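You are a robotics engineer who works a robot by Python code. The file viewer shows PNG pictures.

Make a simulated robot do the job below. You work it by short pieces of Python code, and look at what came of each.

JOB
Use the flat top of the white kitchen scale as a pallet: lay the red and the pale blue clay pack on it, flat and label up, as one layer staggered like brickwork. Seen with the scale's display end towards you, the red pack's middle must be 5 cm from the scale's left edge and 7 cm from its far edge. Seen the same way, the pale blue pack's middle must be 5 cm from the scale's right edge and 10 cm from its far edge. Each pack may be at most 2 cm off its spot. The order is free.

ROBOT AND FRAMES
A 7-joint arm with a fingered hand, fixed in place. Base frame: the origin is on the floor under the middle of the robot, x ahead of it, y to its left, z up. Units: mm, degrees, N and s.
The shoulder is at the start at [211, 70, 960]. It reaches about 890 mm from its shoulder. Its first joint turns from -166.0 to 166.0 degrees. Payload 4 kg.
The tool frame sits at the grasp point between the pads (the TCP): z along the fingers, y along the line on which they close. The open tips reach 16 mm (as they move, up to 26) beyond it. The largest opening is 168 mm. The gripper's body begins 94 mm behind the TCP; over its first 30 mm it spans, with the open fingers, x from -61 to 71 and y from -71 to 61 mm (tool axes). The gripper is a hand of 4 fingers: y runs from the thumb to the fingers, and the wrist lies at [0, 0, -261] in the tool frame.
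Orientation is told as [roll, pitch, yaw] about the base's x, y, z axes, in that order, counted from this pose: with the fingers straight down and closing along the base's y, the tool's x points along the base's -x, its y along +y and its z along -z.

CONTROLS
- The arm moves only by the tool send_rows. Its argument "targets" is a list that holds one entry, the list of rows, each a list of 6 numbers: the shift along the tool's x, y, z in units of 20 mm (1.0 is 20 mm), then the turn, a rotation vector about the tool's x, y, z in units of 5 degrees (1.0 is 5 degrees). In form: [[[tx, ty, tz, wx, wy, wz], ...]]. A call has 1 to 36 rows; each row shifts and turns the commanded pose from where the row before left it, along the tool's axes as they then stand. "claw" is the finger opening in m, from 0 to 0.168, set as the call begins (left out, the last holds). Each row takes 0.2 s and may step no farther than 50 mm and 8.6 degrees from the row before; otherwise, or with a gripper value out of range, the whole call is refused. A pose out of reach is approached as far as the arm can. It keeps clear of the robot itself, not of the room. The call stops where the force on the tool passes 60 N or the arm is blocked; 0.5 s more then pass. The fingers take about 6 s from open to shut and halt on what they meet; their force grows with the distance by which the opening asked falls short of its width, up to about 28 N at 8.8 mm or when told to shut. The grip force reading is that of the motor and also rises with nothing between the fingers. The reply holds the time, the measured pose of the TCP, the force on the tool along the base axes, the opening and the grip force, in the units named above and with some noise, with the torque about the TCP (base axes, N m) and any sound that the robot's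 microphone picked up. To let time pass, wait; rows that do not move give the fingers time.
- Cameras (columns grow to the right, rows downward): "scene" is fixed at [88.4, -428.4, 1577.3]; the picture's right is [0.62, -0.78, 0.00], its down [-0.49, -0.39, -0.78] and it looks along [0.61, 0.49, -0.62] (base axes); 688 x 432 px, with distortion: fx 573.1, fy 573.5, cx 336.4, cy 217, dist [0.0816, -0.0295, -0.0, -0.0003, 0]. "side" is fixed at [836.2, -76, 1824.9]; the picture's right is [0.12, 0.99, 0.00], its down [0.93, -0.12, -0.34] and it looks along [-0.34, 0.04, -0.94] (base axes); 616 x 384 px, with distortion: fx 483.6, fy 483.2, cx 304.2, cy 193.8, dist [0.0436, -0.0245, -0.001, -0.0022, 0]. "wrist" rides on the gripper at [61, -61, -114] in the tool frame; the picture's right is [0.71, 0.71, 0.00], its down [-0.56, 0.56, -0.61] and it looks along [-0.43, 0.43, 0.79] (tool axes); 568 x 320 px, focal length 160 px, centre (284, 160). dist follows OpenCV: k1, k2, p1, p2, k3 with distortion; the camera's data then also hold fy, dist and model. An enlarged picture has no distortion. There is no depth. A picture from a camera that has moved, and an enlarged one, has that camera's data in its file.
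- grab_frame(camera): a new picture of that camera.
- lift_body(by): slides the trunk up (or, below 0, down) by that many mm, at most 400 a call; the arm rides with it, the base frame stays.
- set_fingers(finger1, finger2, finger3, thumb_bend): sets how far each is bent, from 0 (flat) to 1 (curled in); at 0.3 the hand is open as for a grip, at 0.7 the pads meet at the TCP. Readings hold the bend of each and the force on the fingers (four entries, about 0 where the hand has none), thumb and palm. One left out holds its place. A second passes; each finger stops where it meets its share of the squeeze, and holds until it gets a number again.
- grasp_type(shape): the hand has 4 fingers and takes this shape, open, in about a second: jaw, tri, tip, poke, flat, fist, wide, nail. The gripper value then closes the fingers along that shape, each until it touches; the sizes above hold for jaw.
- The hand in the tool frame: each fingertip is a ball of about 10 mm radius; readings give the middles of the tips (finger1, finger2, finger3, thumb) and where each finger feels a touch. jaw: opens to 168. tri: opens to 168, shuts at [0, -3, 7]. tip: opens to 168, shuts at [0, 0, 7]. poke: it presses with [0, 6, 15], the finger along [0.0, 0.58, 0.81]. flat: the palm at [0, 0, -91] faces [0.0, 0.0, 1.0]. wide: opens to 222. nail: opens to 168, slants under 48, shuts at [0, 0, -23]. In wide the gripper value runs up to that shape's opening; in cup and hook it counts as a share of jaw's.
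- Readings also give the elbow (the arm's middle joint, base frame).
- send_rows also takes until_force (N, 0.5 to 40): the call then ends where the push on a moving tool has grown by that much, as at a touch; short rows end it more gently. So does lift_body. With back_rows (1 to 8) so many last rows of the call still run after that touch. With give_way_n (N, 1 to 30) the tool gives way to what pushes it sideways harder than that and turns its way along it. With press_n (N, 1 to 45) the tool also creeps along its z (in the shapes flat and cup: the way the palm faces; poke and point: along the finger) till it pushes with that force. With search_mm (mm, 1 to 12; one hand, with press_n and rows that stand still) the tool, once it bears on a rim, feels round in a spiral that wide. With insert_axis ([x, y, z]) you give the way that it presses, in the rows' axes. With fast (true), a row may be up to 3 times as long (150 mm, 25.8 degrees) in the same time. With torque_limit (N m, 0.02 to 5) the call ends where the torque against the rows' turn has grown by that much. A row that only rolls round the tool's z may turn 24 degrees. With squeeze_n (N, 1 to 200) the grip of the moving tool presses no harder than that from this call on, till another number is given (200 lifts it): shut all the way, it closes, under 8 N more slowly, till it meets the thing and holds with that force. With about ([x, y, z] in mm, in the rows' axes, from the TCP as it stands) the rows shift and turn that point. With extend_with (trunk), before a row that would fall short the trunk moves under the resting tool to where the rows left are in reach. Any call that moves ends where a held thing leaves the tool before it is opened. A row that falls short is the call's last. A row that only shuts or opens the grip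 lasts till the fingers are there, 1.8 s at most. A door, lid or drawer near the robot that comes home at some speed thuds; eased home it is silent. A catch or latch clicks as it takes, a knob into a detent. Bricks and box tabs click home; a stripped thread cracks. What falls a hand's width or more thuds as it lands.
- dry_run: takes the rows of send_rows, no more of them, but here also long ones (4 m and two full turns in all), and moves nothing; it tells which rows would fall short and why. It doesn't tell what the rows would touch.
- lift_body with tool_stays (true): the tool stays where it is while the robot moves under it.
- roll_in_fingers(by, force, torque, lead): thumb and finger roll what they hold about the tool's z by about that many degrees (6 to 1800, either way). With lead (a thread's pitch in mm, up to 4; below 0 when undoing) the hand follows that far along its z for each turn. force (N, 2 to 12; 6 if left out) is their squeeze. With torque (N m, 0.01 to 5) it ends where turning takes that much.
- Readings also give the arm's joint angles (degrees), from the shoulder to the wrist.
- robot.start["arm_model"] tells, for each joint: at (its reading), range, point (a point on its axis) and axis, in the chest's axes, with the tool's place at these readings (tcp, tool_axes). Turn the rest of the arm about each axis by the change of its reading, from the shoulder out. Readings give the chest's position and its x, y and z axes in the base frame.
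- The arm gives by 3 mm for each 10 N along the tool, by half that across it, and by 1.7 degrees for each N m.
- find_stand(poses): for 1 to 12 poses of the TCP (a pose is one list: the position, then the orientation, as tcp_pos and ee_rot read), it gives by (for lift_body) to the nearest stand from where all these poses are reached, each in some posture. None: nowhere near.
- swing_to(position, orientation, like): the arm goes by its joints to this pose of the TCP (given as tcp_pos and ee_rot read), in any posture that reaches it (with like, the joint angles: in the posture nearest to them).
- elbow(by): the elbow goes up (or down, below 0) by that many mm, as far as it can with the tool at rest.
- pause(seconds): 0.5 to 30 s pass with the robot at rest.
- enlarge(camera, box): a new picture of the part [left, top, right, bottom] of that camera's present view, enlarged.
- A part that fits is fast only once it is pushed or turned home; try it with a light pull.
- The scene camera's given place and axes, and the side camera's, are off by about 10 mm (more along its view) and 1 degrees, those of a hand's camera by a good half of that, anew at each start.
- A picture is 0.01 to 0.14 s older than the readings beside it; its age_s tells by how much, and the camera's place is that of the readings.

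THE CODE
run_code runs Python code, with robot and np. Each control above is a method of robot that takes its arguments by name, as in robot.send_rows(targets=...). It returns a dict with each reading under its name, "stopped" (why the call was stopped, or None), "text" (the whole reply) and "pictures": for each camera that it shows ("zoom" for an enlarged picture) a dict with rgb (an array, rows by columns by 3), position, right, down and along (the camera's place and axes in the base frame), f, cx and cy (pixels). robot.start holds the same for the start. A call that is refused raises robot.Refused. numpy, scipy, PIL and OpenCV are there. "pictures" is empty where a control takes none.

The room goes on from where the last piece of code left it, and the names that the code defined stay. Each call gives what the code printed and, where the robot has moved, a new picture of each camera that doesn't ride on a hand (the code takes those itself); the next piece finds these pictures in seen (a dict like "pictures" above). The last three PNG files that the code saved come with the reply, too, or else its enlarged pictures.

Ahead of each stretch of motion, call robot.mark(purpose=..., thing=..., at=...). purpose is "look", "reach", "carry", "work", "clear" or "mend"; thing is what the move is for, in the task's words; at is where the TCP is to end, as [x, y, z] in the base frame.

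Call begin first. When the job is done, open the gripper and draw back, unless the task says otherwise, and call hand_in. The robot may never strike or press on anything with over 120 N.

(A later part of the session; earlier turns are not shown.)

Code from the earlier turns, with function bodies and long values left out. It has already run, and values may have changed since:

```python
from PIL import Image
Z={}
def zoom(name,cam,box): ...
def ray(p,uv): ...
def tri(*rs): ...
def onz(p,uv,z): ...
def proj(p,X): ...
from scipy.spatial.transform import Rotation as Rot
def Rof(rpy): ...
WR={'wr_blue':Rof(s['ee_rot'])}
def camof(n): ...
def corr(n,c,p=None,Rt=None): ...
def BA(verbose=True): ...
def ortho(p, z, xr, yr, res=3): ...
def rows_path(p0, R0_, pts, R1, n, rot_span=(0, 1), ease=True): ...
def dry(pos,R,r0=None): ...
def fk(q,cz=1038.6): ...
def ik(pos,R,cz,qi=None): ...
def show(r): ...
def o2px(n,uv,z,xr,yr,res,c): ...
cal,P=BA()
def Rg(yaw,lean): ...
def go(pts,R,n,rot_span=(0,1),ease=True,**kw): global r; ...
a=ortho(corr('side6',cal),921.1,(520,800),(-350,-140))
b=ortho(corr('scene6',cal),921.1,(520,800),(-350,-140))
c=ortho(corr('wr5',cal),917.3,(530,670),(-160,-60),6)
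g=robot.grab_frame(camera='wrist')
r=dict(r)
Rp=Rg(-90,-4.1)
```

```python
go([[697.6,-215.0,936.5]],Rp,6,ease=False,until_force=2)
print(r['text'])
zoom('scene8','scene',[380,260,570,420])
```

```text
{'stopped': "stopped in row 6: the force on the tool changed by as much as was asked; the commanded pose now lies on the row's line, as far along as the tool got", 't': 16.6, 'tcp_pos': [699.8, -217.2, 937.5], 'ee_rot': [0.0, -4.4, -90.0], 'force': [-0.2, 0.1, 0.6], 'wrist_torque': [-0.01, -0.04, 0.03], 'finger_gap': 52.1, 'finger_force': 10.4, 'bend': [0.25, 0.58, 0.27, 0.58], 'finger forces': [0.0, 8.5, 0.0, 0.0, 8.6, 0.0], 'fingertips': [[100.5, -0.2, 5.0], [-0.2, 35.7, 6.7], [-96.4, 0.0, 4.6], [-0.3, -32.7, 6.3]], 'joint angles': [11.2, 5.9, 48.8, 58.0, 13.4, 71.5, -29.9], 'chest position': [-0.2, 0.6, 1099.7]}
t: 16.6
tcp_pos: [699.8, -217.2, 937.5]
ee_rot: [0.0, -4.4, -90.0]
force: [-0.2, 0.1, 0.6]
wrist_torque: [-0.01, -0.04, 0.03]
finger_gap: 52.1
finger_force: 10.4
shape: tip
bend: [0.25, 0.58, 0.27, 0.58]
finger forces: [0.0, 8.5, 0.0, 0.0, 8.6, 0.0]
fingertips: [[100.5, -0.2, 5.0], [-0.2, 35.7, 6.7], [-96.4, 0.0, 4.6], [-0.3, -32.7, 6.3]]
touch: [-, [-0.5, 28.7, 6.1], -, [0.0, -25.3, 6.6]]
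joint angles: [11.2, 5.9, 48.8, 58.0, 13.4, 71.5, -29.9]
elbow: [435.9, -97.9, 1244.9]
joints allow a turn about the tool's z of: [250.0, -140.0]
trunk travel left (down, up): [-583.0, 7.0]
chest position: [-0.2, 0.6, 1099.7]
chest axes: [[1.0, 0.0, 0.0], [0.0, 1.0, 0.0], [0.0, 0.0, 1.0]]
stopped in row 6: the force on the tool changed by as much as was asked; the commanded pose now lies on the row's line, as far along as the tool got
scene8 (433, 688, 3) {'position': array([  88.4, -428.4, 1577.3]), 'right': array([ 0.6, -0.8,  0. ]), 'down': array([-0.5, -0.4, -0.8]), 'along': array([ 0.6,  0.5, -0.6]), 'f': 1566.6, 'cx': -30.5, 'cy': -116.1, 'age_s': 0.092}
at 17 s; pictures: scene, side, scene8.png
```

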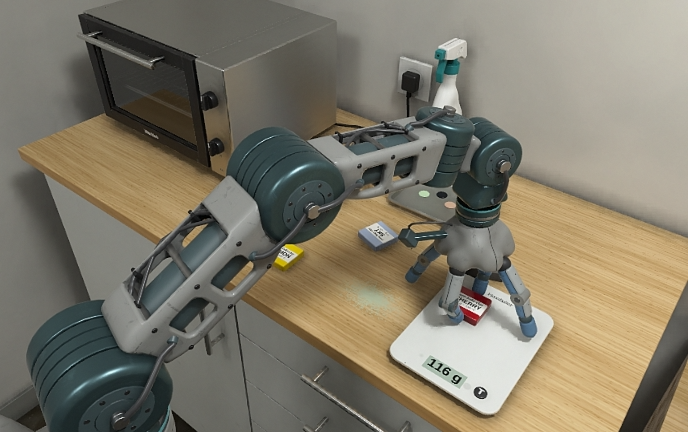

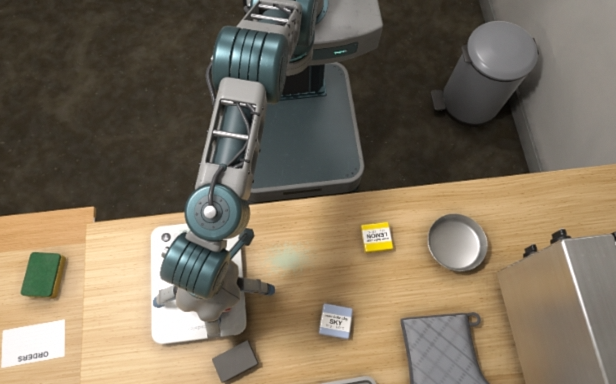

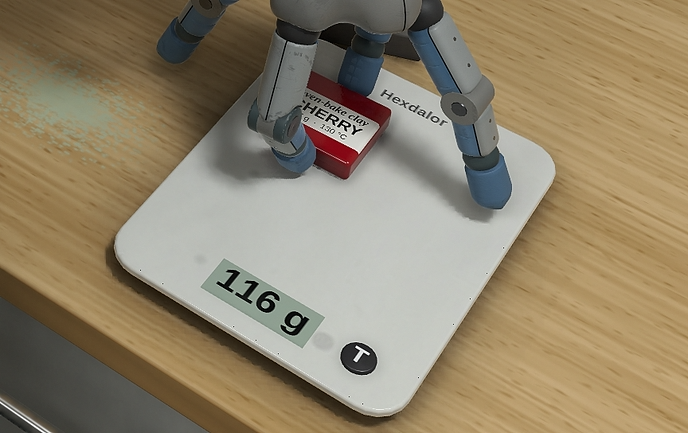

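```python
zoom('side_b2','side',[295,275,455,375])
zoom('scene_b2','scene',[285,165,425,260])
a=ortho(corr('side_b2',cal),917.3,(700,860),(-60,160),4);b=ortho(corr('scene_b2',cal),917.3,(700,860),(-60,160),4)
Image.fromarray(np.hstack([a,b])).save('o.png')
```

```text
side_b2 (385, 616, 3) {'position': array([ 836.2,  -76. , 1824.9]), 'right': array([0.1, 1. , 0. ]), 'down': array([ 0.9, -0.1, -0.3]), 'along': array([-0.3,  0. , -0.9]), 'f': 1866.8, 'cx': 35.3, 'cy': -312.4, 'age_s': 0.047}
scene_b2 (433, 688, 3) {'position': array([  88.4, -428.4, 1577.3]), 'right': array([ 0.6, -0.8,  0. ]), 'down': array([-0.5, -0.4, -0.8]), 'along': array([ 0.6,  0.5, -0.6]), 'f': 2615.8, 'cx': 259.3, 'cy': 236.9, 'age_s': 0.092}
at 17 s; pictures: side_b2.png, scene_b2.png, o.png
```

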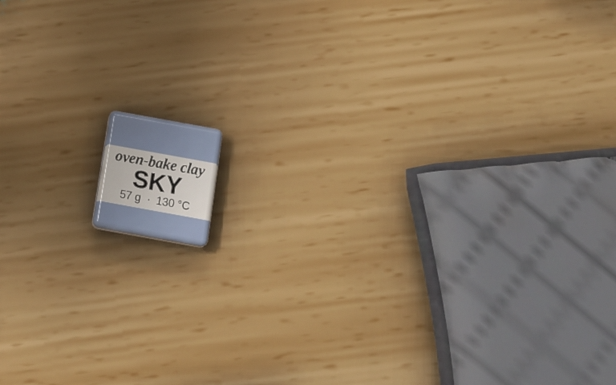

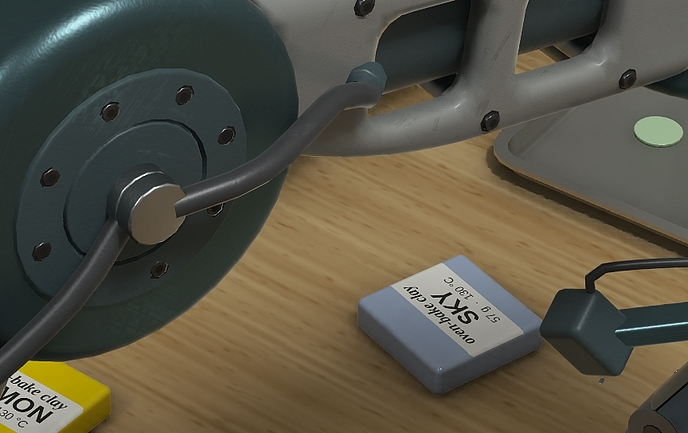

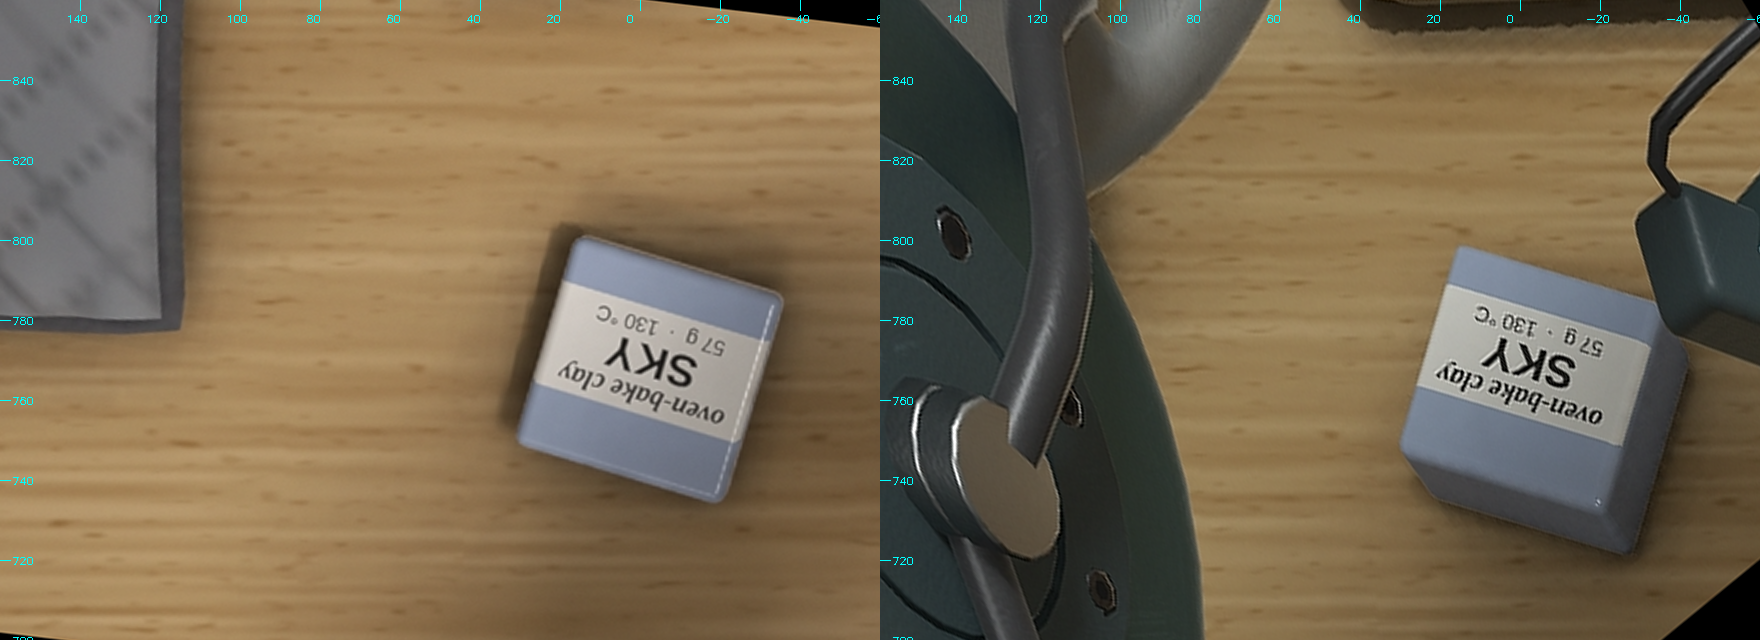

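```python
blue=np.array([767.3,-2.3,917.3]);Rb=Rg(-106.4,6)
pts=[[699.8,-217.2,1000],[699.8,-217.2,1010],[745,-60,985],[766,-5,975],[767.3,-2.9,945]]
rows,path=rows_path(r['tcp_pos'],Rof(r['ee_rot']),pts,Rb,17,(0.12,.95));print(path)
d=robot.dry_run(targets=[rows])['text'];print(d)
robot.mark(purpose='clear',thing='red clay pack',at=[699.8,-217.2,937.5])
r=robot.send_rows(targets=[[[0]*6]],claw=0.078);show(r)
```

```text
[[ 699.8 -217.2  939.9]
 [ 699.8 -217.2  946.8]
 [ 700.  -216.6  958.2]
 [ 701.  -213.   973. ]
 [ 704.8 -200.3  986. ]
 [ 710.7 -180.2  991.5]
 [ 717.5 -157.5  992.6]
 [ 724.8 -133.5  991.4]
 [ 732.2 -109.2  988.6]
 [ 739.6  -85.5  984.7]
 [ 746.7  -63.3  980. ]
 [ 753.2  -43.3  974.7]
 [ 758.8  -26.4  968.5]
 [ 763.3  -13.5  961.5]
 [ 766.1   -5.7  953.7]
 [ 767.1   -3.2  947.3]
 [ 767.3   -2.9  945. ]]
would fall short: row 16 (row 16: joint 4 at its end (1 is at the shoulder); short by 8.0 mm and 0.0 degrees; no clear posture reaches the last pose from here; it does with the tool turned by [7.0, -13.0, -1.0] degrees about the base axes; with extend_with the robot looks for a place from which the rows are in reach)
fingertips at the last pose, as now bent (base frame): [[794.0, 94.0, 952.0], [800.0, -12.0, 940.0], [739.0, -94.0, 931.0], [734.0, 8.0, 940.0]]
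{'stopped': None, 't': 18.1, 'tcp_pos': [699.7, -217.2, 937.3], 'ee_rot': [-0.1, -4.4, -90.0], 'force': [0.3, 0.6, -0.7], 'wrist_torque': [-0.04, -0.01, 0.0], 'finger_gap': 78.8, 'finger_force': 0.1, 'bend': [0.06, 0.51, 0.06, 0.51], 'finger forces': [0.0, 0.0, 0.0, 0.0, 0.0, 0.1], 'fingertips': [[122.0, 0.6, -11.6], [-0.1, 48.8, 5.4], [-123.8, -0.3, -12.3], [0.1, -47.4, 7.1]], 'joint angles': [11.2, 5.9, 48.9, 57.9, 13.5, 71.5, -29.9], 'chest position': [-0.1, 0.6, 1099.7]}
at 18 s; pictures: scene, side
```

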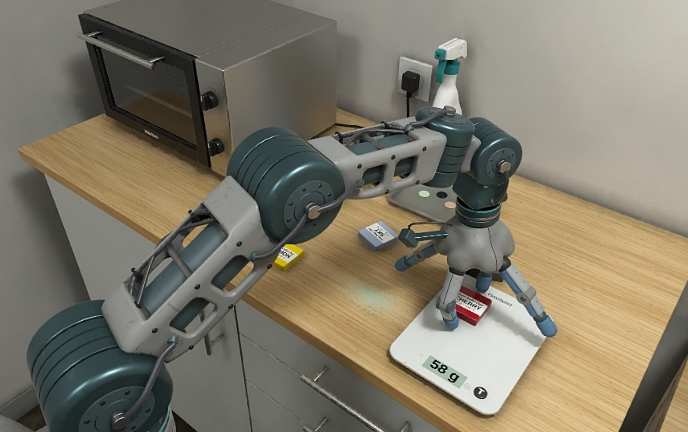

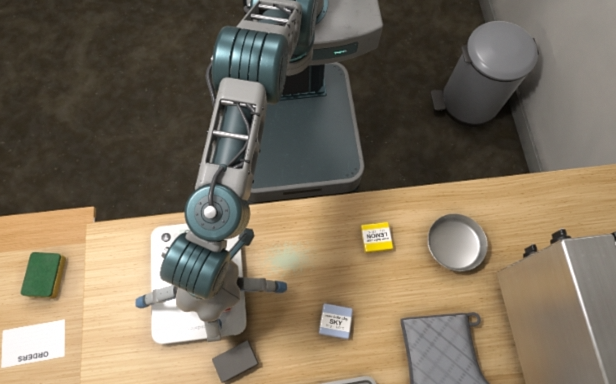

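```python
def Rg2(yaw,lean,pitch): return Rof([0,0,yaw])@Rot.from_euler('x',pitch,degrees=True).as_matrix()@Rot.from_euler('y',lean,degrees=True).as_matrix()
print(Rg2(-106.4,0,-3)[:,2]*100)
for lean in (6,8):
  for pitch in (0,-1,-2,-3,-4):
    R=Rg2(-106.4,lean,pitch)
    pts=[[699.8,-217.2,995],[699.8,-217.2,1000],[740,-60,975],[764,-5,965],[767.3,-2.9,940]]
    rows,path=rows_path(r['tcp_pos'],Rof(r['ee_rot']),pts,R,17,(0.12,.85))
    rows2,_=rows_path(path[-1],R,[[767.3,-2.9,919.5]],R,4,ease=False)
    print(lean,pitch,ik(np.array([767.3,-2.9,940]),R,1099.7)[0],robot.dry_run(targets=[rows+rows2])['text'][:130].replace('\n',' '))
```

```text
[  5.   -1.5 -99.9]
6 0 [  3.5   2.6  61.3  35.4 -32.3  79.7  42.3] would fall short: row 16 (row 16: joint 4 at its end (1 is at the shoulder); short by 8.0 mm and 0.0 degrees; another posture of t
6 -1 [  3.6   2.5  61.4  35.  -32.1  79.5  42. ] would fall short: row 18 (row 18: joint 4 at its end (1 is at the shoulder); short by 6.0 mm and 0.0 degrees; another posture of t
6 -2 [  5.4  -0.7  59.1  39.2 -25.7  77.3  36.9] every row is in reach fingertips at the last pose, as now bent (base frame): [[799.0, 113.0, 946.0], [813.0, -16.0, 916.0], [731.0
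6 -3 [  6.4  -2.9  55.7  45.3 -18.9  73.9  31.2] every row is in reach fingertips at the last pose, as now bent (base frame): [[798.0, 113.0, 946.0], [813.0, -16.0, 917.0], [731.0
6 -4 [  6.6  -3.9  53.5  49.3 -15.3  71.2  28.3] every row is in reach fingertips at the last pose, as now bent (base frame): [[798.0, 113.0, 946.0], [813.0, -16.0, 918.0], [731.0
8 0 [  4.6   2.7  60.8  36.8 -37.   77.5  45.7] would fall short: row 14, 15, 17, 21 (row 14: joint 4 at its end (1 is at the shoulder); short by 6.0 mm and 0.0 degrees; no clear
8 -1 [  4.7   2.6  60.9  36.4 -36.8  77.4  45.4] would fall short: row 15, 16, 19 (row 15: joint 4 at its end (1 is at the shoulder); short by 10.0 mm and 0.0 degrees; another pos
8 -2 [  4.7   2.5  61.   36.  -36.5  77.2  45.1] every row is in reach fingertips at the last pose, as now bent (base frame): [[798.0, 112.0, 950.0], [813.0, -15.0, 916.0], [731.0
8 -3 [  6.8  -1.7  56.   45.2 -25.2  72.7  35.6] every row is in reach fingertips at the last pose, as now bent (base frame): [[798.0, 112.0, 950.0], [813.0, -15.0, 917.0], [731.0
8 -4 [  7.2  -3.   53.5  49.7 -20.8  70.   31.8] every row is in reach fingertips at the last pose, as now bent (base frame): [[797.0, 113.0, 950.0], [813.0, -15.0, 918.0], [731.0
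at 18 s; pictures: scene, side
```

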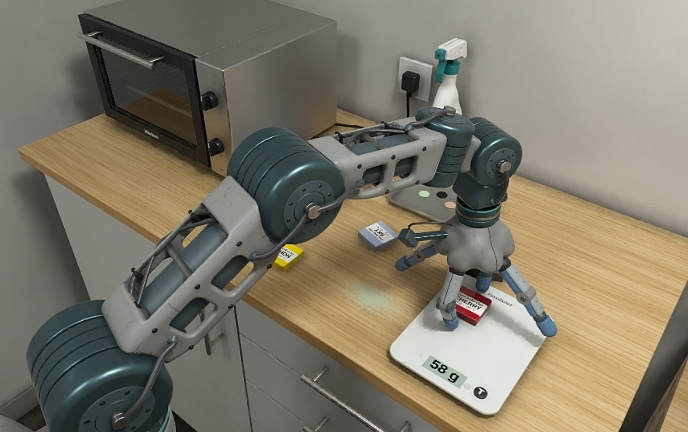

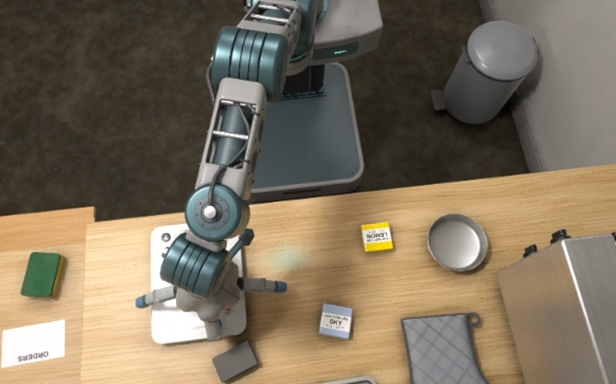

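```python
for lean in (4,5):
  for pitch in (0,-.5,-1,-1.5):
    R=Rg2(-106.4,lean,-3);R2=Rg2(-106.4,lean,pitch)
    rows,path=rows_path(r['tcp_pos'],Rof(r['ee_rot']),pts,R,17,(0.12,.85))
    rows2,_=rows_path(path[-1],R,[[767.3,-2.9,920]],R2,4,ease=False)
    print(lean,pitch,ik(np.array([767.3,-2.9,920]),R2,1099.7)[0],robot.dry_run(targets=[rows+rows2])['text'][:130].replace('\n',' '))
print(path)
```

```text
4 0 [  2.3   2.7  65.2  31.7 -26.4  81.3  37.6] every row is in reach fingertips at the last pose, as now bent (base frame): [[800.0, 114.0, 942.0], [813.0, -15.0, 915.0], [731.0
4 -0.5 [  4.6  -1.   63.1  35.4 -21.   79.4  33.6] every row is in reach fingertips at the last pose, as now bent (base frame): [[799.0, 114.0, 942.0], [813.0, -15.0, 915.0], [731.0
4 -1 [  5.4  -2.7  61.1  39.2 -16.8  77.3  30.1] every row is in reach fingertips at the last pose, as now bent (base frame): [[799.0, 114.0, 942.0], [813.0, -15.0, 916.0], [731.0
4 -1.5 [  5.7  -3.4  59.7  41.8 -14.3  75.7  28.1] every row is in reach fingertips at the last pose, as now bent (base frame): [[799.0, 114.0, 942.0], [813.0, -15.0, 916.0], [731.0
5 0 [  2.9   2.8  64.7  32.8 -29.2  80.1  39.7] every row is in reach fingertips at the last pose, as now bent (base frame): [[800.0, 113.0, 944.0], [813.0, -15.0, 915.0], [731.0
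5 -0.5 [  2.9   2.6  64.7  32.6 -29.   80.   39.5] every row is in reach fingertips at the last pose, as now bent (base frame): [[799.0, 114.0, 944.0], [813.0, -15.0, 915.0], [731.0
5 -1 [  5.4  -1.7  61.2  39.  -20.9  76.8  33.1] every row is in reach fingertips at the last pose, as now bent (base frame): [[799.0, 114.0, 944.0], [813.0, -15.0, 916.0], [731.0
5 -1.5 [  5.9  -2.8  59.6  42.  -17.8  75.1  30.6] every row is in reach fingertips at the last pose, as now bent (base frame): [[799.0, 114.0, 944.0], [813.0, -15.0, 916.0], [731.0
[[ 699.7 -217.2  939.6]
 [ 699.7 -217.1  946.4]
 [ 699.9 -216.4  957.4]
 [ 701.2 -211.7  971.4]
 [ 705.1 -197.3  981.4]
 [ 710.6 -177.2  984.6]
 [ 716.8 -154.9  984.5]
 [ 723.5 -131.5  982.5]
 [ 730.5 -107.9  979.3]
 [ 737.6  -84.8  975.4]
 [ 744.4  -63.2  970.9]
 [ 750.9  -43.7  966. ]
 [ 756.7  -27.2  960.6]
 [ 761.6  -14.4  954.6]
 [ 765.2   -6.3  948. ]
 [ 766.9   -3.3  942.2]
 [ 767.3   -2.9  940. ]]
at 18 s; pictures: scene, side
```

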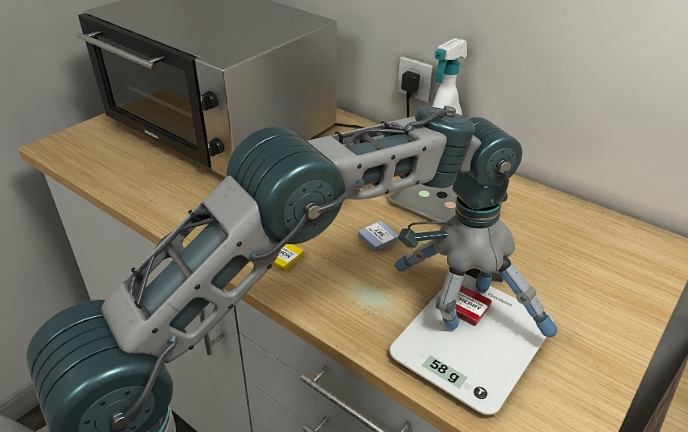

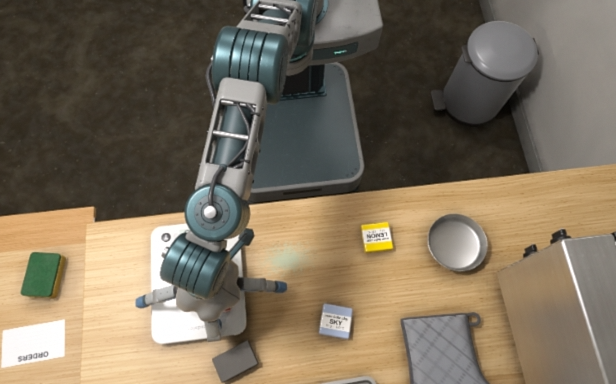

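```python
robot.mark(purpose='reach',thing='pale blue clay pack',at=[767.3,-2.8,920.3])
r=dict(r);r['tcp_pos']=[699.0,-217.0,937.3]
go([[699,-217,995],[699,-217,1000],[740,-60,978],[764,-5,968],[767.3,-2.8,943]],Rg2(-106.4,4.5,-3),16,(0.12,.85))
zoom('wr9','wrist',[190,70,400,220]);WR['wr9']=Rof(r['ee_rot'])
zoom('scene9','scene',[300,170,460,280])
zoom('side9','side',[120,200,280,360])
zoom('scene9b','scene',[375,260,575,425])
a=ortho(corr('wr9',cal),917.3,(700,840),(-60,60),6);b=ortho(corr('side9',cal),935,(520,800),(-350,-140))
Image.fromarray(Z['wr9']['rgb']).save('wr9.png');Image.fromarray(Z['scene9']['rgb']).save('scene9.png')
Image.fromarray(np.hstack([a,b])).save('o.png')
```

```text
{'stopped': None, 't': 21.8, 'tcp_pos': [766.0, -1.4, 944.3], 'ee_rot': [3.0, 4.7, -106.2], 'force': [0.6, 0.0, -0.4], 'wrist_torque': [-0.02, 0.05, 0.0], 'finger_gap': 79.1, 'finger_force': 0.1, 'bend': [0.05, 0.51, 0.03, 0.51], 'finger forces': [0.1, 0.0, 0.0, 0.0, 0.0, 0.0], 'fingertips': [[124.1, -0.4, -12.2], [-0.1, 48.8, 5.4], [-125.3, 0.4, -13.4], [0.1, -47.4, 7.1]], 'joint angles': [-0.4, 4.7, 54.9, 45.7, -15.5, 75.0, 27.1], 'chest position': [-0.2, 0.7, 1099.7]}
wr9 (320, 568, 3) {'position': array([ 715.3,   65.5, 1059.4]), 'right': array([0.9, 0.5, 0.1]), 'down': array([ 0.3, -0.7,  0.6]), 'along': array([ 0.4, -0.5, -0.8]), 'f': 340.5, 'cx': 260.5, 'cy': 192.0, 'age_s': 0.033}
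scene9 (433, 688, 3) {'position': array([  88.4, -428.4, 1577.3]), 'right': array([ 0.6, -0.8,  0. ]), 'down': array([-0.5, -0.4, -0.8]), 'along': array([ 0.6,  0.5, -0.6]), 'f': 2262.2, 'cx': 172.6, 'cy': 185.0, 'age_s': 0.108}
side9 (385, 616, 3) {'position': array([ 836.2,  -76. , 1824.9]), 'right': array([0.1, 1. , 0. ]), 'down': array([ 0.9, -0.1, -0.3]), 'along': array([-0.3,  0. , -0.9]), 'f': 1167.4, 'cx': 557.3, 'cy': -15.0, 'age_s': 0.063}
scene9b (433, 688, 3) {'position': array([  88.4, -428.4, 1577.3]), 'right': array([ 0.6, -0.8,  0. ]), 'down': array([-0.5, -0.4, -0.8]), 'along': array([ 0.6,  0.5, -0.6]), 'f': 1519.9, 'cx': -19.1, 'cy': -112.6, 'age_s': 0.108}
at 22 s; pictures: scene, side, wr9.png, scene9.png, o.png
```

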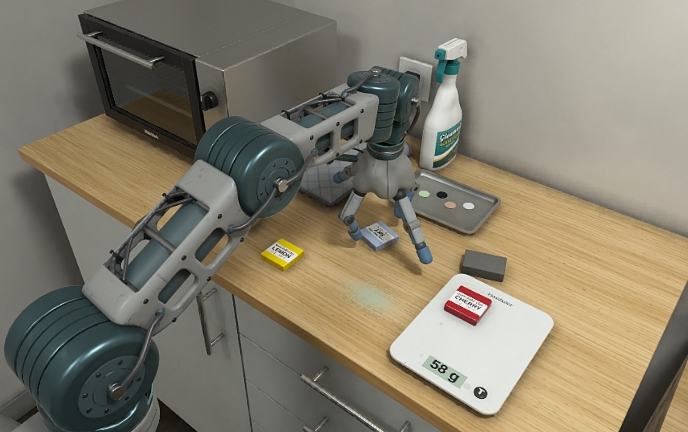

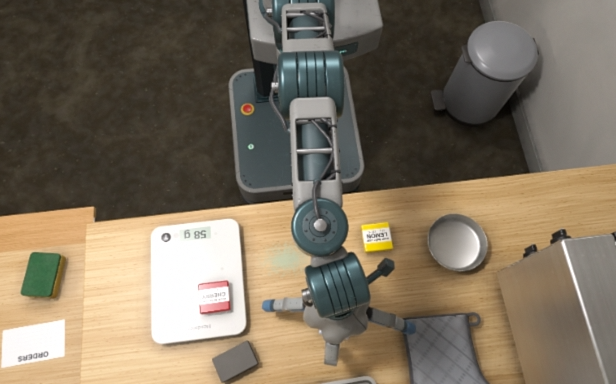

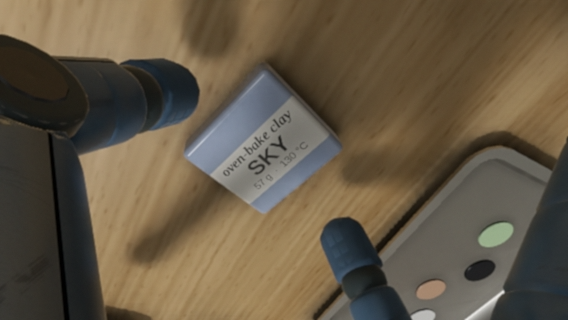

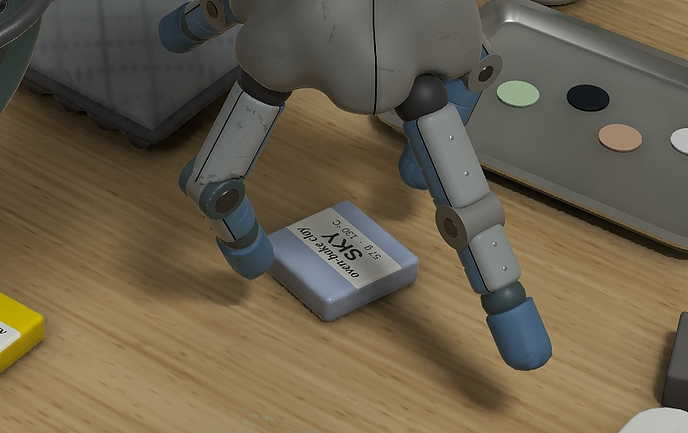

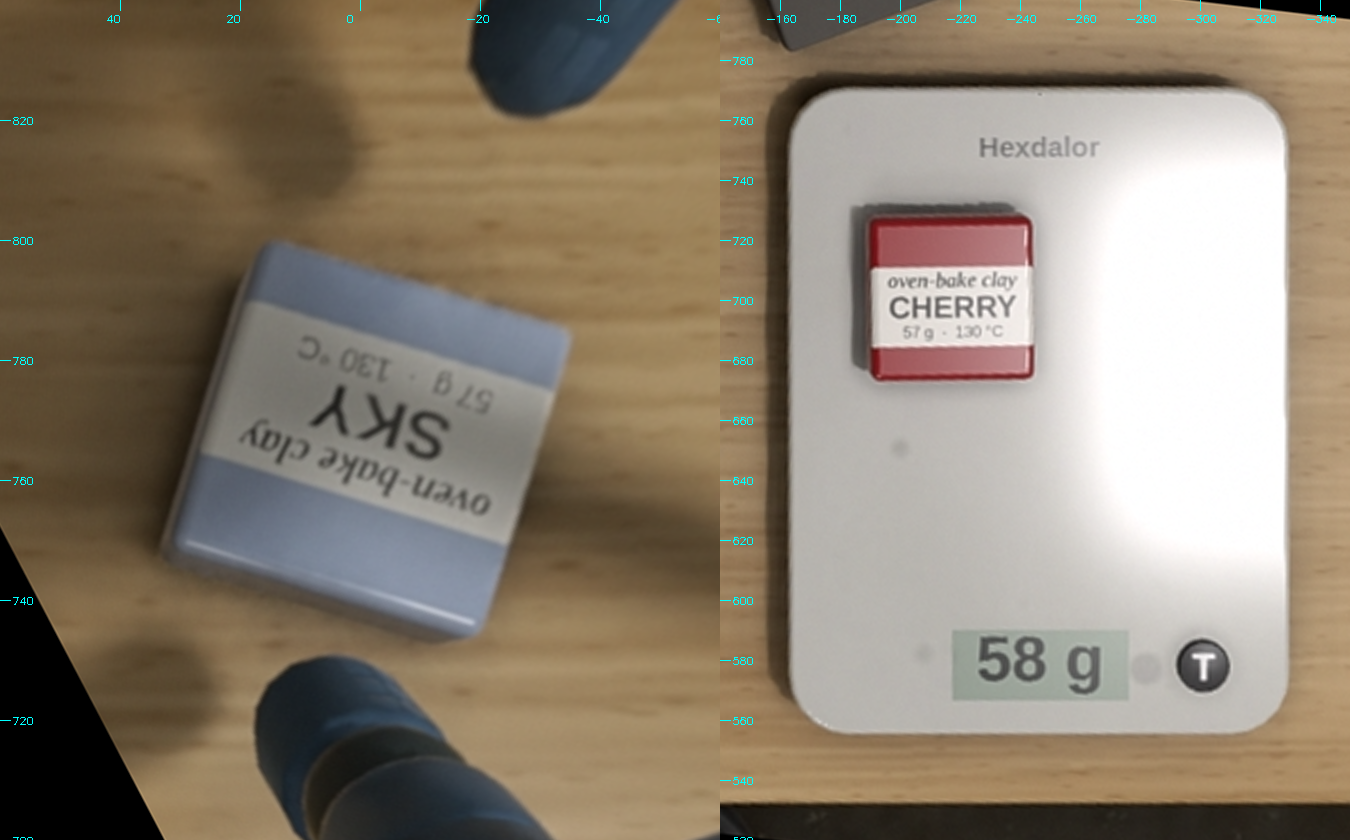

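```python
r=dict(r);r['tcp_pos']=[766.6,-2.3,943.6]
Rb=Rg2(-106.4,4.5,-0.8)
go([[767,-2.6,920.3]],Rb,5,ease=False,until_force=3)
if r['stopped'] is None and r['tcp_pos'][2]<921.6:
    r=robot.send_rows(targets=[[[0]*6]],claw=0.051,squeeze_n=200);show(r);print(r['text'])
zoom('wr10','wrist',[190,70,400,220]);WR['wr10']=Rof(r['ee_rot'])
zoom('scene10','scene',[300,170,460,280])
```

```text
{'stopped': None, 't': 23.3, 'tcp_pos': [767.4, -2.8, 920.3], 'ee_rot': [0.9, 4.5, -106.3], 'force': [-0.9, 0.1, -0.2], 'wrist_torque': [0.02, -0.01, 0.01], 'finger_gap': 79.1, 'finger_force': 0.0, 'bend': [0.05, 0.51, 0.03, 0.51], 'finger forces': [0.0, 0.1, 0.1, 0.0, 0.0, 0.0], 'fingertips': [[124.1, -0.4, -12.2], [-0.1, 48.8, 5.4], [-125.3, 0.4, -13.4], [0.1, -47.4, 7.1]], 'joint angles': [0.7, 4.1, 61.5, 38.3, -20.1, 77.7, 31.2], 'chest position': [-0.1, 0.7, 1099.7]}
{'stopped': None, 't': 24.7, 'tcp_pos': [767.4, -2.8, 920.1], 'ee_rot': [0.9, 4.6, -106.3], 'force': [0.0, 0.5, -0.2], 'wrist_torque': [-0.05, 0.04, -0.02], 'finger_gap': 54.8, 'finger_force': 11.7, 'bend': [0.14, 0.58, 0.13, 0.58], 'finger forces': [0.0, 11.7, 0.0, 0.1, 11.7, 0.1], 'fingertips': [[113.8, 0.3, -3.4], [0.4, 34.8, 5.6], [-114.0, 0.1, -3.7], [0.5, -33.6, 5.9]], 'joint angles': [0.7, 4.1, 61.5, 38.3, -20.0, 77.7, 31.2], 'chest position': [-0.1, 0.7, 1099.7]}
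t: 24.7
tcp_pos: [767.4, -2.8, 920.1]
ee_rot: [0.9, 4.6, -106.3]
force: [0.0, 0.5, -0.2]
mean force: [0.1, -0.05, -0.05]
wrist_torque: [-0.05, 0.04, -0.02]
finger_gap: 54.8
finger_force: 11.7
shape: tip
bend: [0.14, 0.58, 0.13, 0.58]
finger forces: [0.0, 11.7, 0.0, 0.1, 11.7, 0.1]
fingertips: [[113.8, 0.3, -3.4], [0.4, 34.8, 5.6], [-114.0, 0.1, -3.7], [0.5, -33.6, 5.9]]
touch: [-, [-0.4, 28.2, 6.6], -, [-0.6, -27.5, 6.5]]
joint angles: [0.7, 4.1, 61.5, 38.3, -20.0, 77.7, 31.2]
elbow: [471.1, -25.0, 1191.8]
joints allow a turn about the tool's z of: [140.0, -220.0]
trunk travel left (down, up): [-583.0, 7.0]
chest position: [-0.1, 0.7, 1099.7]
chest axes: [[1.0, 0.0, -0.0001], [0.0, 1.0, 0.0], [0.0001, 0.0, 1.0]]
wr10 (320, 568, 3) {'position': array([ 722.7,   65. , 1036.3]), 'right': array([0.9, 0.5, 0.1]), 'down': array([ 0.4, -0.7,  0.6]), 'along': array([ 0.3, -0.5, -0.8]), 'f': 340.5, 'cx': 260.5, 'cy': 192.0, 'age_s': 0.027}
scene10 (433, 688, 3) {'position': array([  88.4, -428.4, 1577.3]), 'right': array([ 0.6, -0.8,  0. ]), 'down': array([-0.5, -0.4, -0.8]), 'along': array([ 0.6,  0.5, -0.6]), 'f': 2262.2, 'cx': 172.6, 'cy': 185.0, 'age_s': 0.068}
at 25 s; pictures: scene, side, wr10.png, scene10.png
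```

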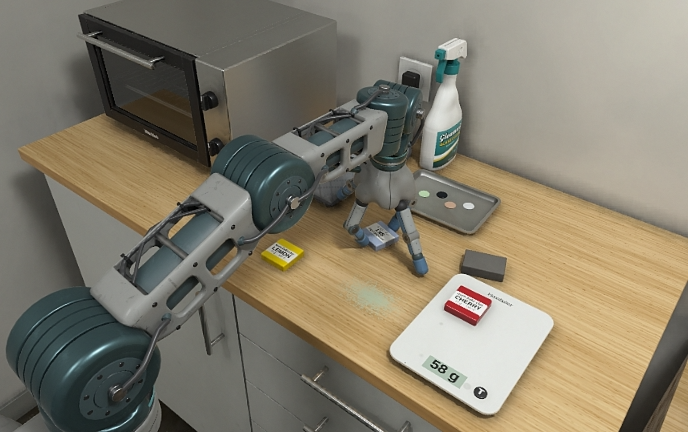

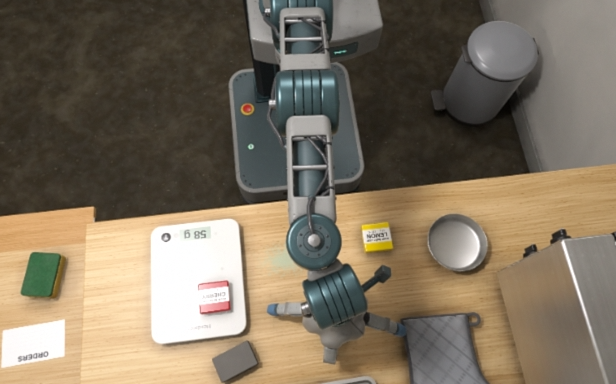

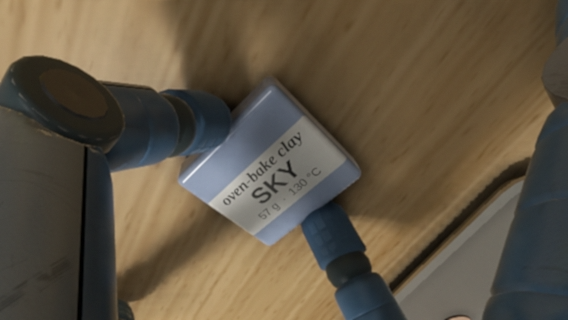

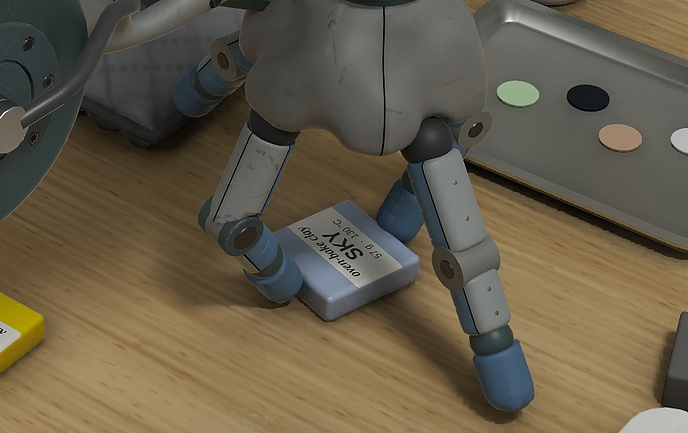

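```python
r_gripb=r
robot.mark(purpose='carry',thing='pale blue clay pack',at=[668.7,-283.5,937.5])
r=robot.set_fingers(finger1=0.04,finger3=0.04);show(r);print(r['text'])
zoom('wr11','wrist',[190,70,400,220]);WR['wr11']=Rof(r['ee_rot'])
a=ortho(corr('wr11',cal),917.3,(700,840),(-60,60),6);Image.fromarray(a).save('o.png')
```

```text
{'stopped': None, 't': 25.6, 'tcp_pos': [767.5, -2.9, 920.1], 'ee_rot': [0.9, 4.6, -106.3], 'force': [-0.7, 0.2, 0.5], 'wrist_torque': [-0.01, 0.03, 0.0], 'finger_gap': 113.6, 'finger_force': 10.1, 'bend': [0.06, 0.58, 0.07, 0.57], 'finger forces': [0.0, 10.1, 0.0, 0.1, 10.0, 0.1], 'fingertips': [[122.9, -0.3, -13.7], [0.4, 34.8, 5.6], [-122.8, -0.7, -11.2], [0.2, -34.7, 6.0]], 'joint angles': [0.7, 4.1, 61.5, 38.3, -20.0, 77.7, 31.2], 'chest position': [-0.1, 0.6, 1099.7]}
t: 25.6
tcp_pos: [767.5, -2.9, 920.1]
ee_rot: [0.9, 4.6, -106.3]
force: [-0.7, 0.2, 0.5]
mean force: [0.02, 0.33, -0.36]
wrist_torque: [-0.01, 0.03, 0.0]
finger_gap: 113.6
finger_force: 10.1
shape: fingers
bend: [0.06, 0.58, 0.07, 0.57]
finger forces: [0.0, 10.1, 0.0, 0.1, 10.0, 0.1]
fingertips: [[122.9, -0.3, -13.7], [0.4, 34.8, 5.6], [-122.8, -0.7, -11.2], [0.2, -34.7, 6.0]]
touch: [-, [-0.5, 27.6, 6.0], -, [0.5, -26.6, 6.6]]
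joint angles: [0.7, 4.1, 61.5, 38.3, -20.0, 77.7, 31.2]
elbow: [471.1, -25.0, 1191.8]
trunk travel left (down, up): [-583.0, 7.0]
chest position: [-0.1, 0.6, 1099.7]
chest axes: [[1.0, 0.0, -0.0001], [0.0, 1.0, 0.0], [0.0001, 0.0, 1.0]]
wr11 (320, 568, 3) {'position': array([ 722.7,   65. , 1036.4]), 'right': array([0.9, 0.5, 0.1]), 'down': array([ 0.4, -0.7,  0.6]), 'along': array([ 0.3, -0.5, -0.8]), 'f': 340.5, 'cx': 260.5, 'cy': 192.0, 'age_s': 0.042}
at 26 s; pictures: scene, side, wr11.png, o.png
```

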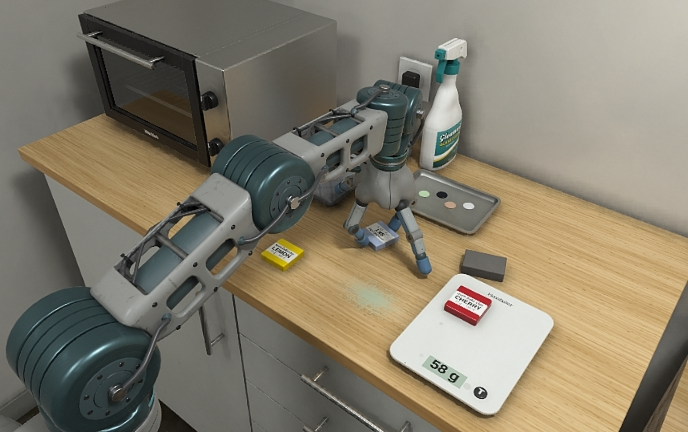

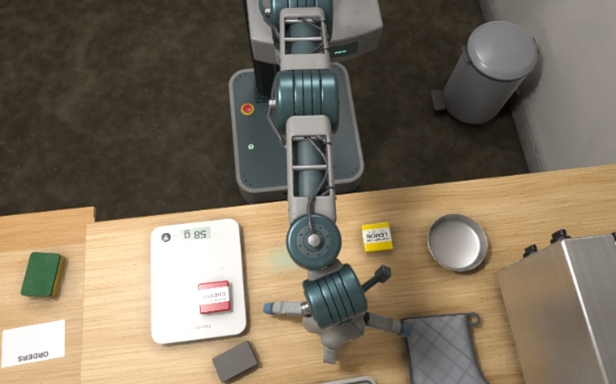

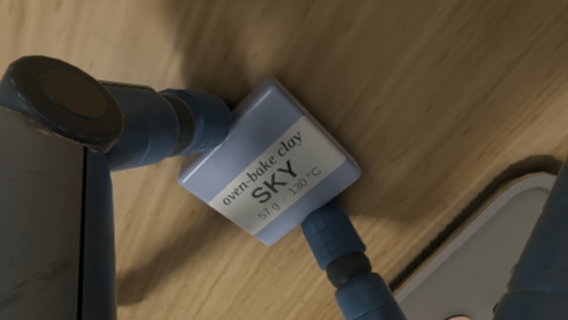

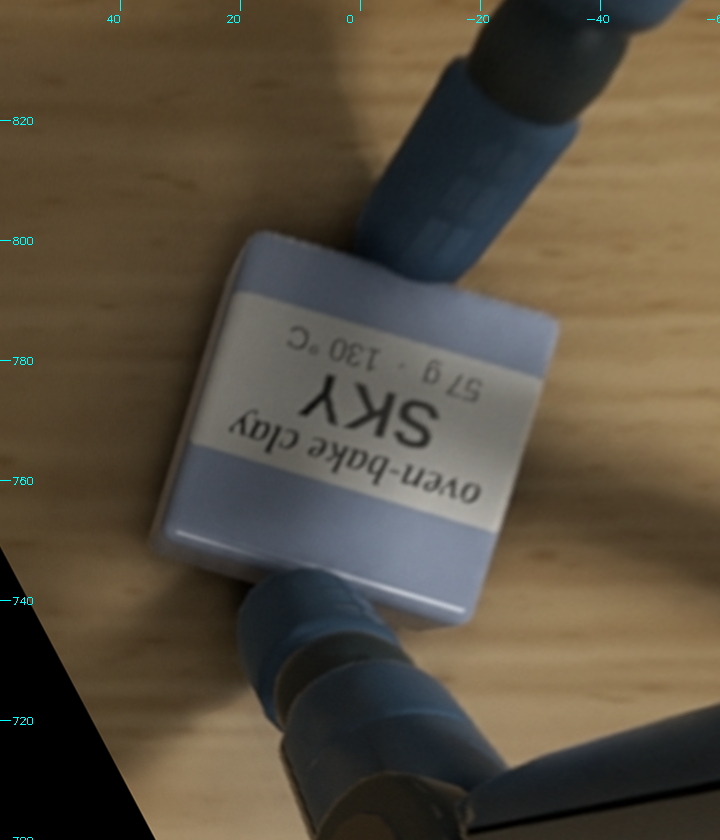

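```python
Rpb=Rot.from_euler('z',16.3,degrees=True).as_matrix()@Rof(r['ee_rot'])
ptsb=[[763,-2.9,965],[735,-5,1000],[700,-120,985],[668.3,-284.3,995],[668.3,-284.3,992],[668.3,-284.3,948]]
rows,path=rows_path(r['tcp_pos'],Rof(r['ee_rot']),ptsb,Rpb,19,(0.1,.85));print(path)
print(robot.dry_run(targets=[rows])['text'])
```

```text
[[ 767.2   -2.9  922.5]
 [ 766.1   -3.   929.7]
 [ 763.    -4.3  941.1]
 [ 756.8   -9.6  955. ]
 [ 747.6  -22.4  967.2]
 [ 737.7  -41.6  975.8]
 [ 727.9  -65.1  981.3]
 [ 718.5  -91.2  984.9]
 [ 709.6 -118.9  987.2]
 [ 701.2 -147.3  988.4]
 [ 693.6 -175.5  988.8]
 [ 686.7 -202.6  988.5]
 [ 680.6 -227.9  987.2]
 [ 675.5 -250.6  984.5]
 [ 671.4 -269.5  979.4]
 [ 668.9 -281.4  969.2]
 [ 668.3 -284.1  957.7]
 [ 668.3 -284.3  950.4]
 [ 668.3 -284.3  948. ]]
would fall short: row 15 (row 15: the arm can't take that pose from this posture; short by 21.0 mm and 1.0 degrees; another posture of the arm reaches the last pose; with extend_with the robot looks for a place from which the rows are in reach)
fingertips at the last pose, as now bent (base frame): [[668.0, -163.0, 972.0], [703.0, -284.0, 944.0], [668.0, -408.0, 951.0], [634.0, -284.0, 943.0]]
at 26 s; pictures: scene, side
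```

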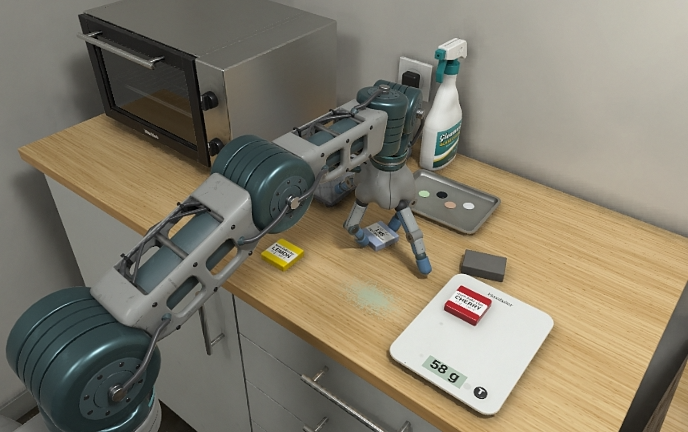

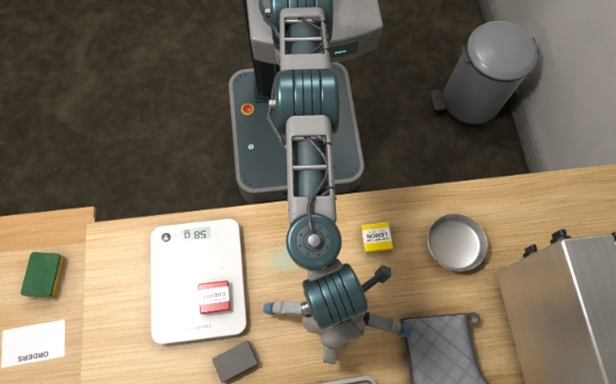

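```python
print(ik(np.array([668.3,-284.3,937.5]),Rpb,1099.7),ik(np.array([671.4,-269.5,979.4]),Rpb,1099.7))
V={'a':[[763,-2.9,965],[730,-5,990],[690,-120,975],[660,-284.3,978],[668.3,-284.3,976],[668.3,-284.3,948]],
'b':[[763,-2.9,965],[725,-5,990],[650,-120,975],[640,-284.3,980],[666,-284.3,976],[668.3,-284.3,948]],
'c':[[763,-2.9,965],[735,-5,990],[730,-120,975],[680,-284.3,978],[668.3,-284.3,976],[668.3,-284.3,948]]}
for k,pp in V.items():
  for n in (19,24,30):
    rows,path=rows_path(r['tcp_pos'],Rof(r['ee_rot']),pp,Rpb,n,(0.1,.85))
    rows2,_=rows_path(path[-1],Rpb,[[668.3,-284.3,936]],Rpb,5,ease=False)
    print(k,n,robot.dry_run(targets=[rows+rows2])['text'])
```

```text
(array([ 29.8,  -1.3,  51.8,  52.8, -18.9,  76.1, -10.2]), np.float64(5.770035693364808e-05)) (array([ 26.1,   4.1,  51.2,  45.8, -35.5,  82.7,   5.1]), np.float64(3.0573158027670457))
a 19 every row is in reach
fingertips at the last pose, as now bent (base frame): [[668.0, -163.0, 959.0], [703.0, -284.0, 931.0], [668.0, -408.0, 939.0], [634.0, -284.0, 930.0]]
a 24 every row is in reach
fingertips at the last pose, as now bent (base frame): [[668.0, -163.0, 960.0], [703.0, -284.0, 932.0], [668.0, -408.0, 939.0], [634.0, -284.0, 931.0]]
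a 30 every row is in reach
fingertips at the last pose, as now bent (base frame): [[668.0, -163.0, 960.0], [704.0, -284.0, 932.0], [668.0, -408.0, 939.0], [635.0, -284.0, 931.0]]
b 19 every row is in reach
fingertips at the last pose, as now bent (base frame): [[668.0, -163.0, 960.0], [703.0, -284.0, 932.0], [668.0, -408.0, 939.0], [634.0, -284.0, 931.0]]
b 24 every row is in reach
fingertips at the last pose, as now bent (base frame): [[668.0, -163.0, 960.0], [704.0, -284.0, 932.0], [668.0, -408.0, 940.0], [635.0, -284.0, 931.0]]
b 30 every row is in reach
fingertips at the last pose, as now bent (base frame): [[668.0, -163.0, 959.0], [703.0, -284.0, 931.0], [668.0, -408.0, 939.0], [634.0, -284.0, 930.0]]
c 19 would fall short: row 15 (row 15: the arm can't take that pose from this posture; short by 10.0 mm and 0.0 degrees; another posture of the arm reaches the last pose; with extend_with the robot looks for a place from which the rows are in reach)
fingertips at the last pose, as now bent (base frame): [[668.0, -163.0, 960.0], [703.0, -284.0, 931.0], [668.0, -408.0, 939.0], [634.0, -284.0, 930.0]]
c 24 would fall short: row 18 (row 18: the arm can't take that pose from this posture; short by 16.0 mm and 1.0 degrees; another posture of the arm reaches the last pose; with extend_with the robot looks for a place from which the rows are in reach)
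fingertips at the last pose, as now bent (base frame): [[668.0, -162.0, 960.0], [703.0, -284.0, 932.0], [668.0, -408.0, 939.0], [634.0, -284.0, 931.0]]
c 30 would fall short: row 23 (row 23: the arm can't take that pose from this posture; short by 13.0 mm and 1.0 degrees; another posture of the arm reaches the last pose; with extend_with the robot looks for a place from which the rows are in reach)
fingertips at the last pose, as now bent (base frame): [[668.0, -163.0, 960.0], [703.0, -284.0, 931.0], [668.0, -408.0, 939.0], [634.0, -284.0, 930.0]]
at 26 s; pictures: scene, side
```

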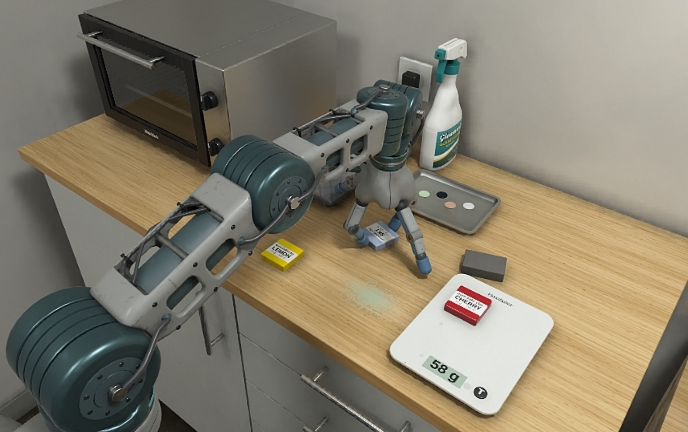

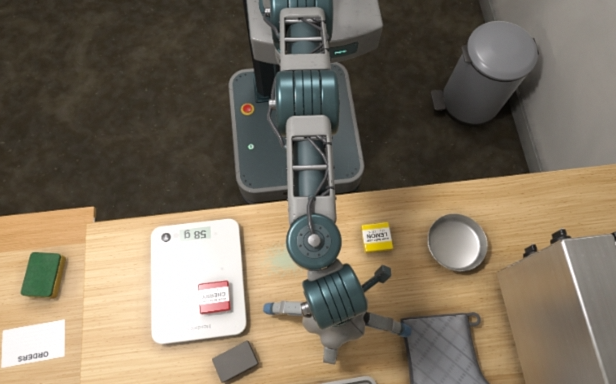

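```python
robot.mark(purpose='carry',thing='pale blue clay pack',at=[668.3,-284.3,937.5])
r=dict(r);r['tcp_pos']=[767.2,-2.7,920.2]
go(V['b'],Rpb,20,(0.1,.85))
zoom('wr12','wrist',[190,70,400,220]);WR['wr12']=Rof(r['ee_rot'])
zoom('scene12','scene',[380,240,590,420])
```

```text
{'stopped': None, 't': 29.9, 'tcp_pos': [668.7, -282.4, 949.6], 'ee_rot': [1.0, 4.6, -90.0], 'force': [0.2, -0.7, -0.2], 'wrist_torque': [0.01, -0.03, -0.04], 'finger_gap': 113.5, 'finger_force': 9.9, 'bend': [0.06, 0.58, 0.07, 0.57], 'finger forces': [0.0, 9.9, 0.0, 0.0, 9.9, 0.0], 'fingertips': [[122.9, -0.3, -13.7], [0.4, 34.8, 5.6], [-121.9, 0.0, -11.8], [0.2, -34.7, 6.0]], 'joint angles': [21.5, 10.2, 52.0, 50.0, -23.3, 78.8, -8.9], 'chest position': [-0.1, 0.6, 1099.7]}
wr12 (320, 568, 3) {'position': array([ 606.4, -231.3, 1068.5]), 'right': array([0.7, 0.7, 0.1]), 'down': array([ 0.5, -0.6,  0.6]), 'along': array([ 0.4, -0.4, -0.8]), 'f': 340.5, 'cx': 260.5, 'cy': 192.0, 'age_s': 0.033}
scene12 (433, 688, 3) {'position': array([  88.4, -428.4, 1577.3]), 'right': array([ 0.6, -0.8,  0. ]), 'down': array([-0.5, -0.4, -0.8]), 'along': array([ 0.6,  0.5, -0.6]), 'f': 1392.7, 'cx': -12.4, 'cy': -55.1, 'age_s': 0.107}
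at 30 s; pictures: scene, side, wr12.png, scene12.png
```

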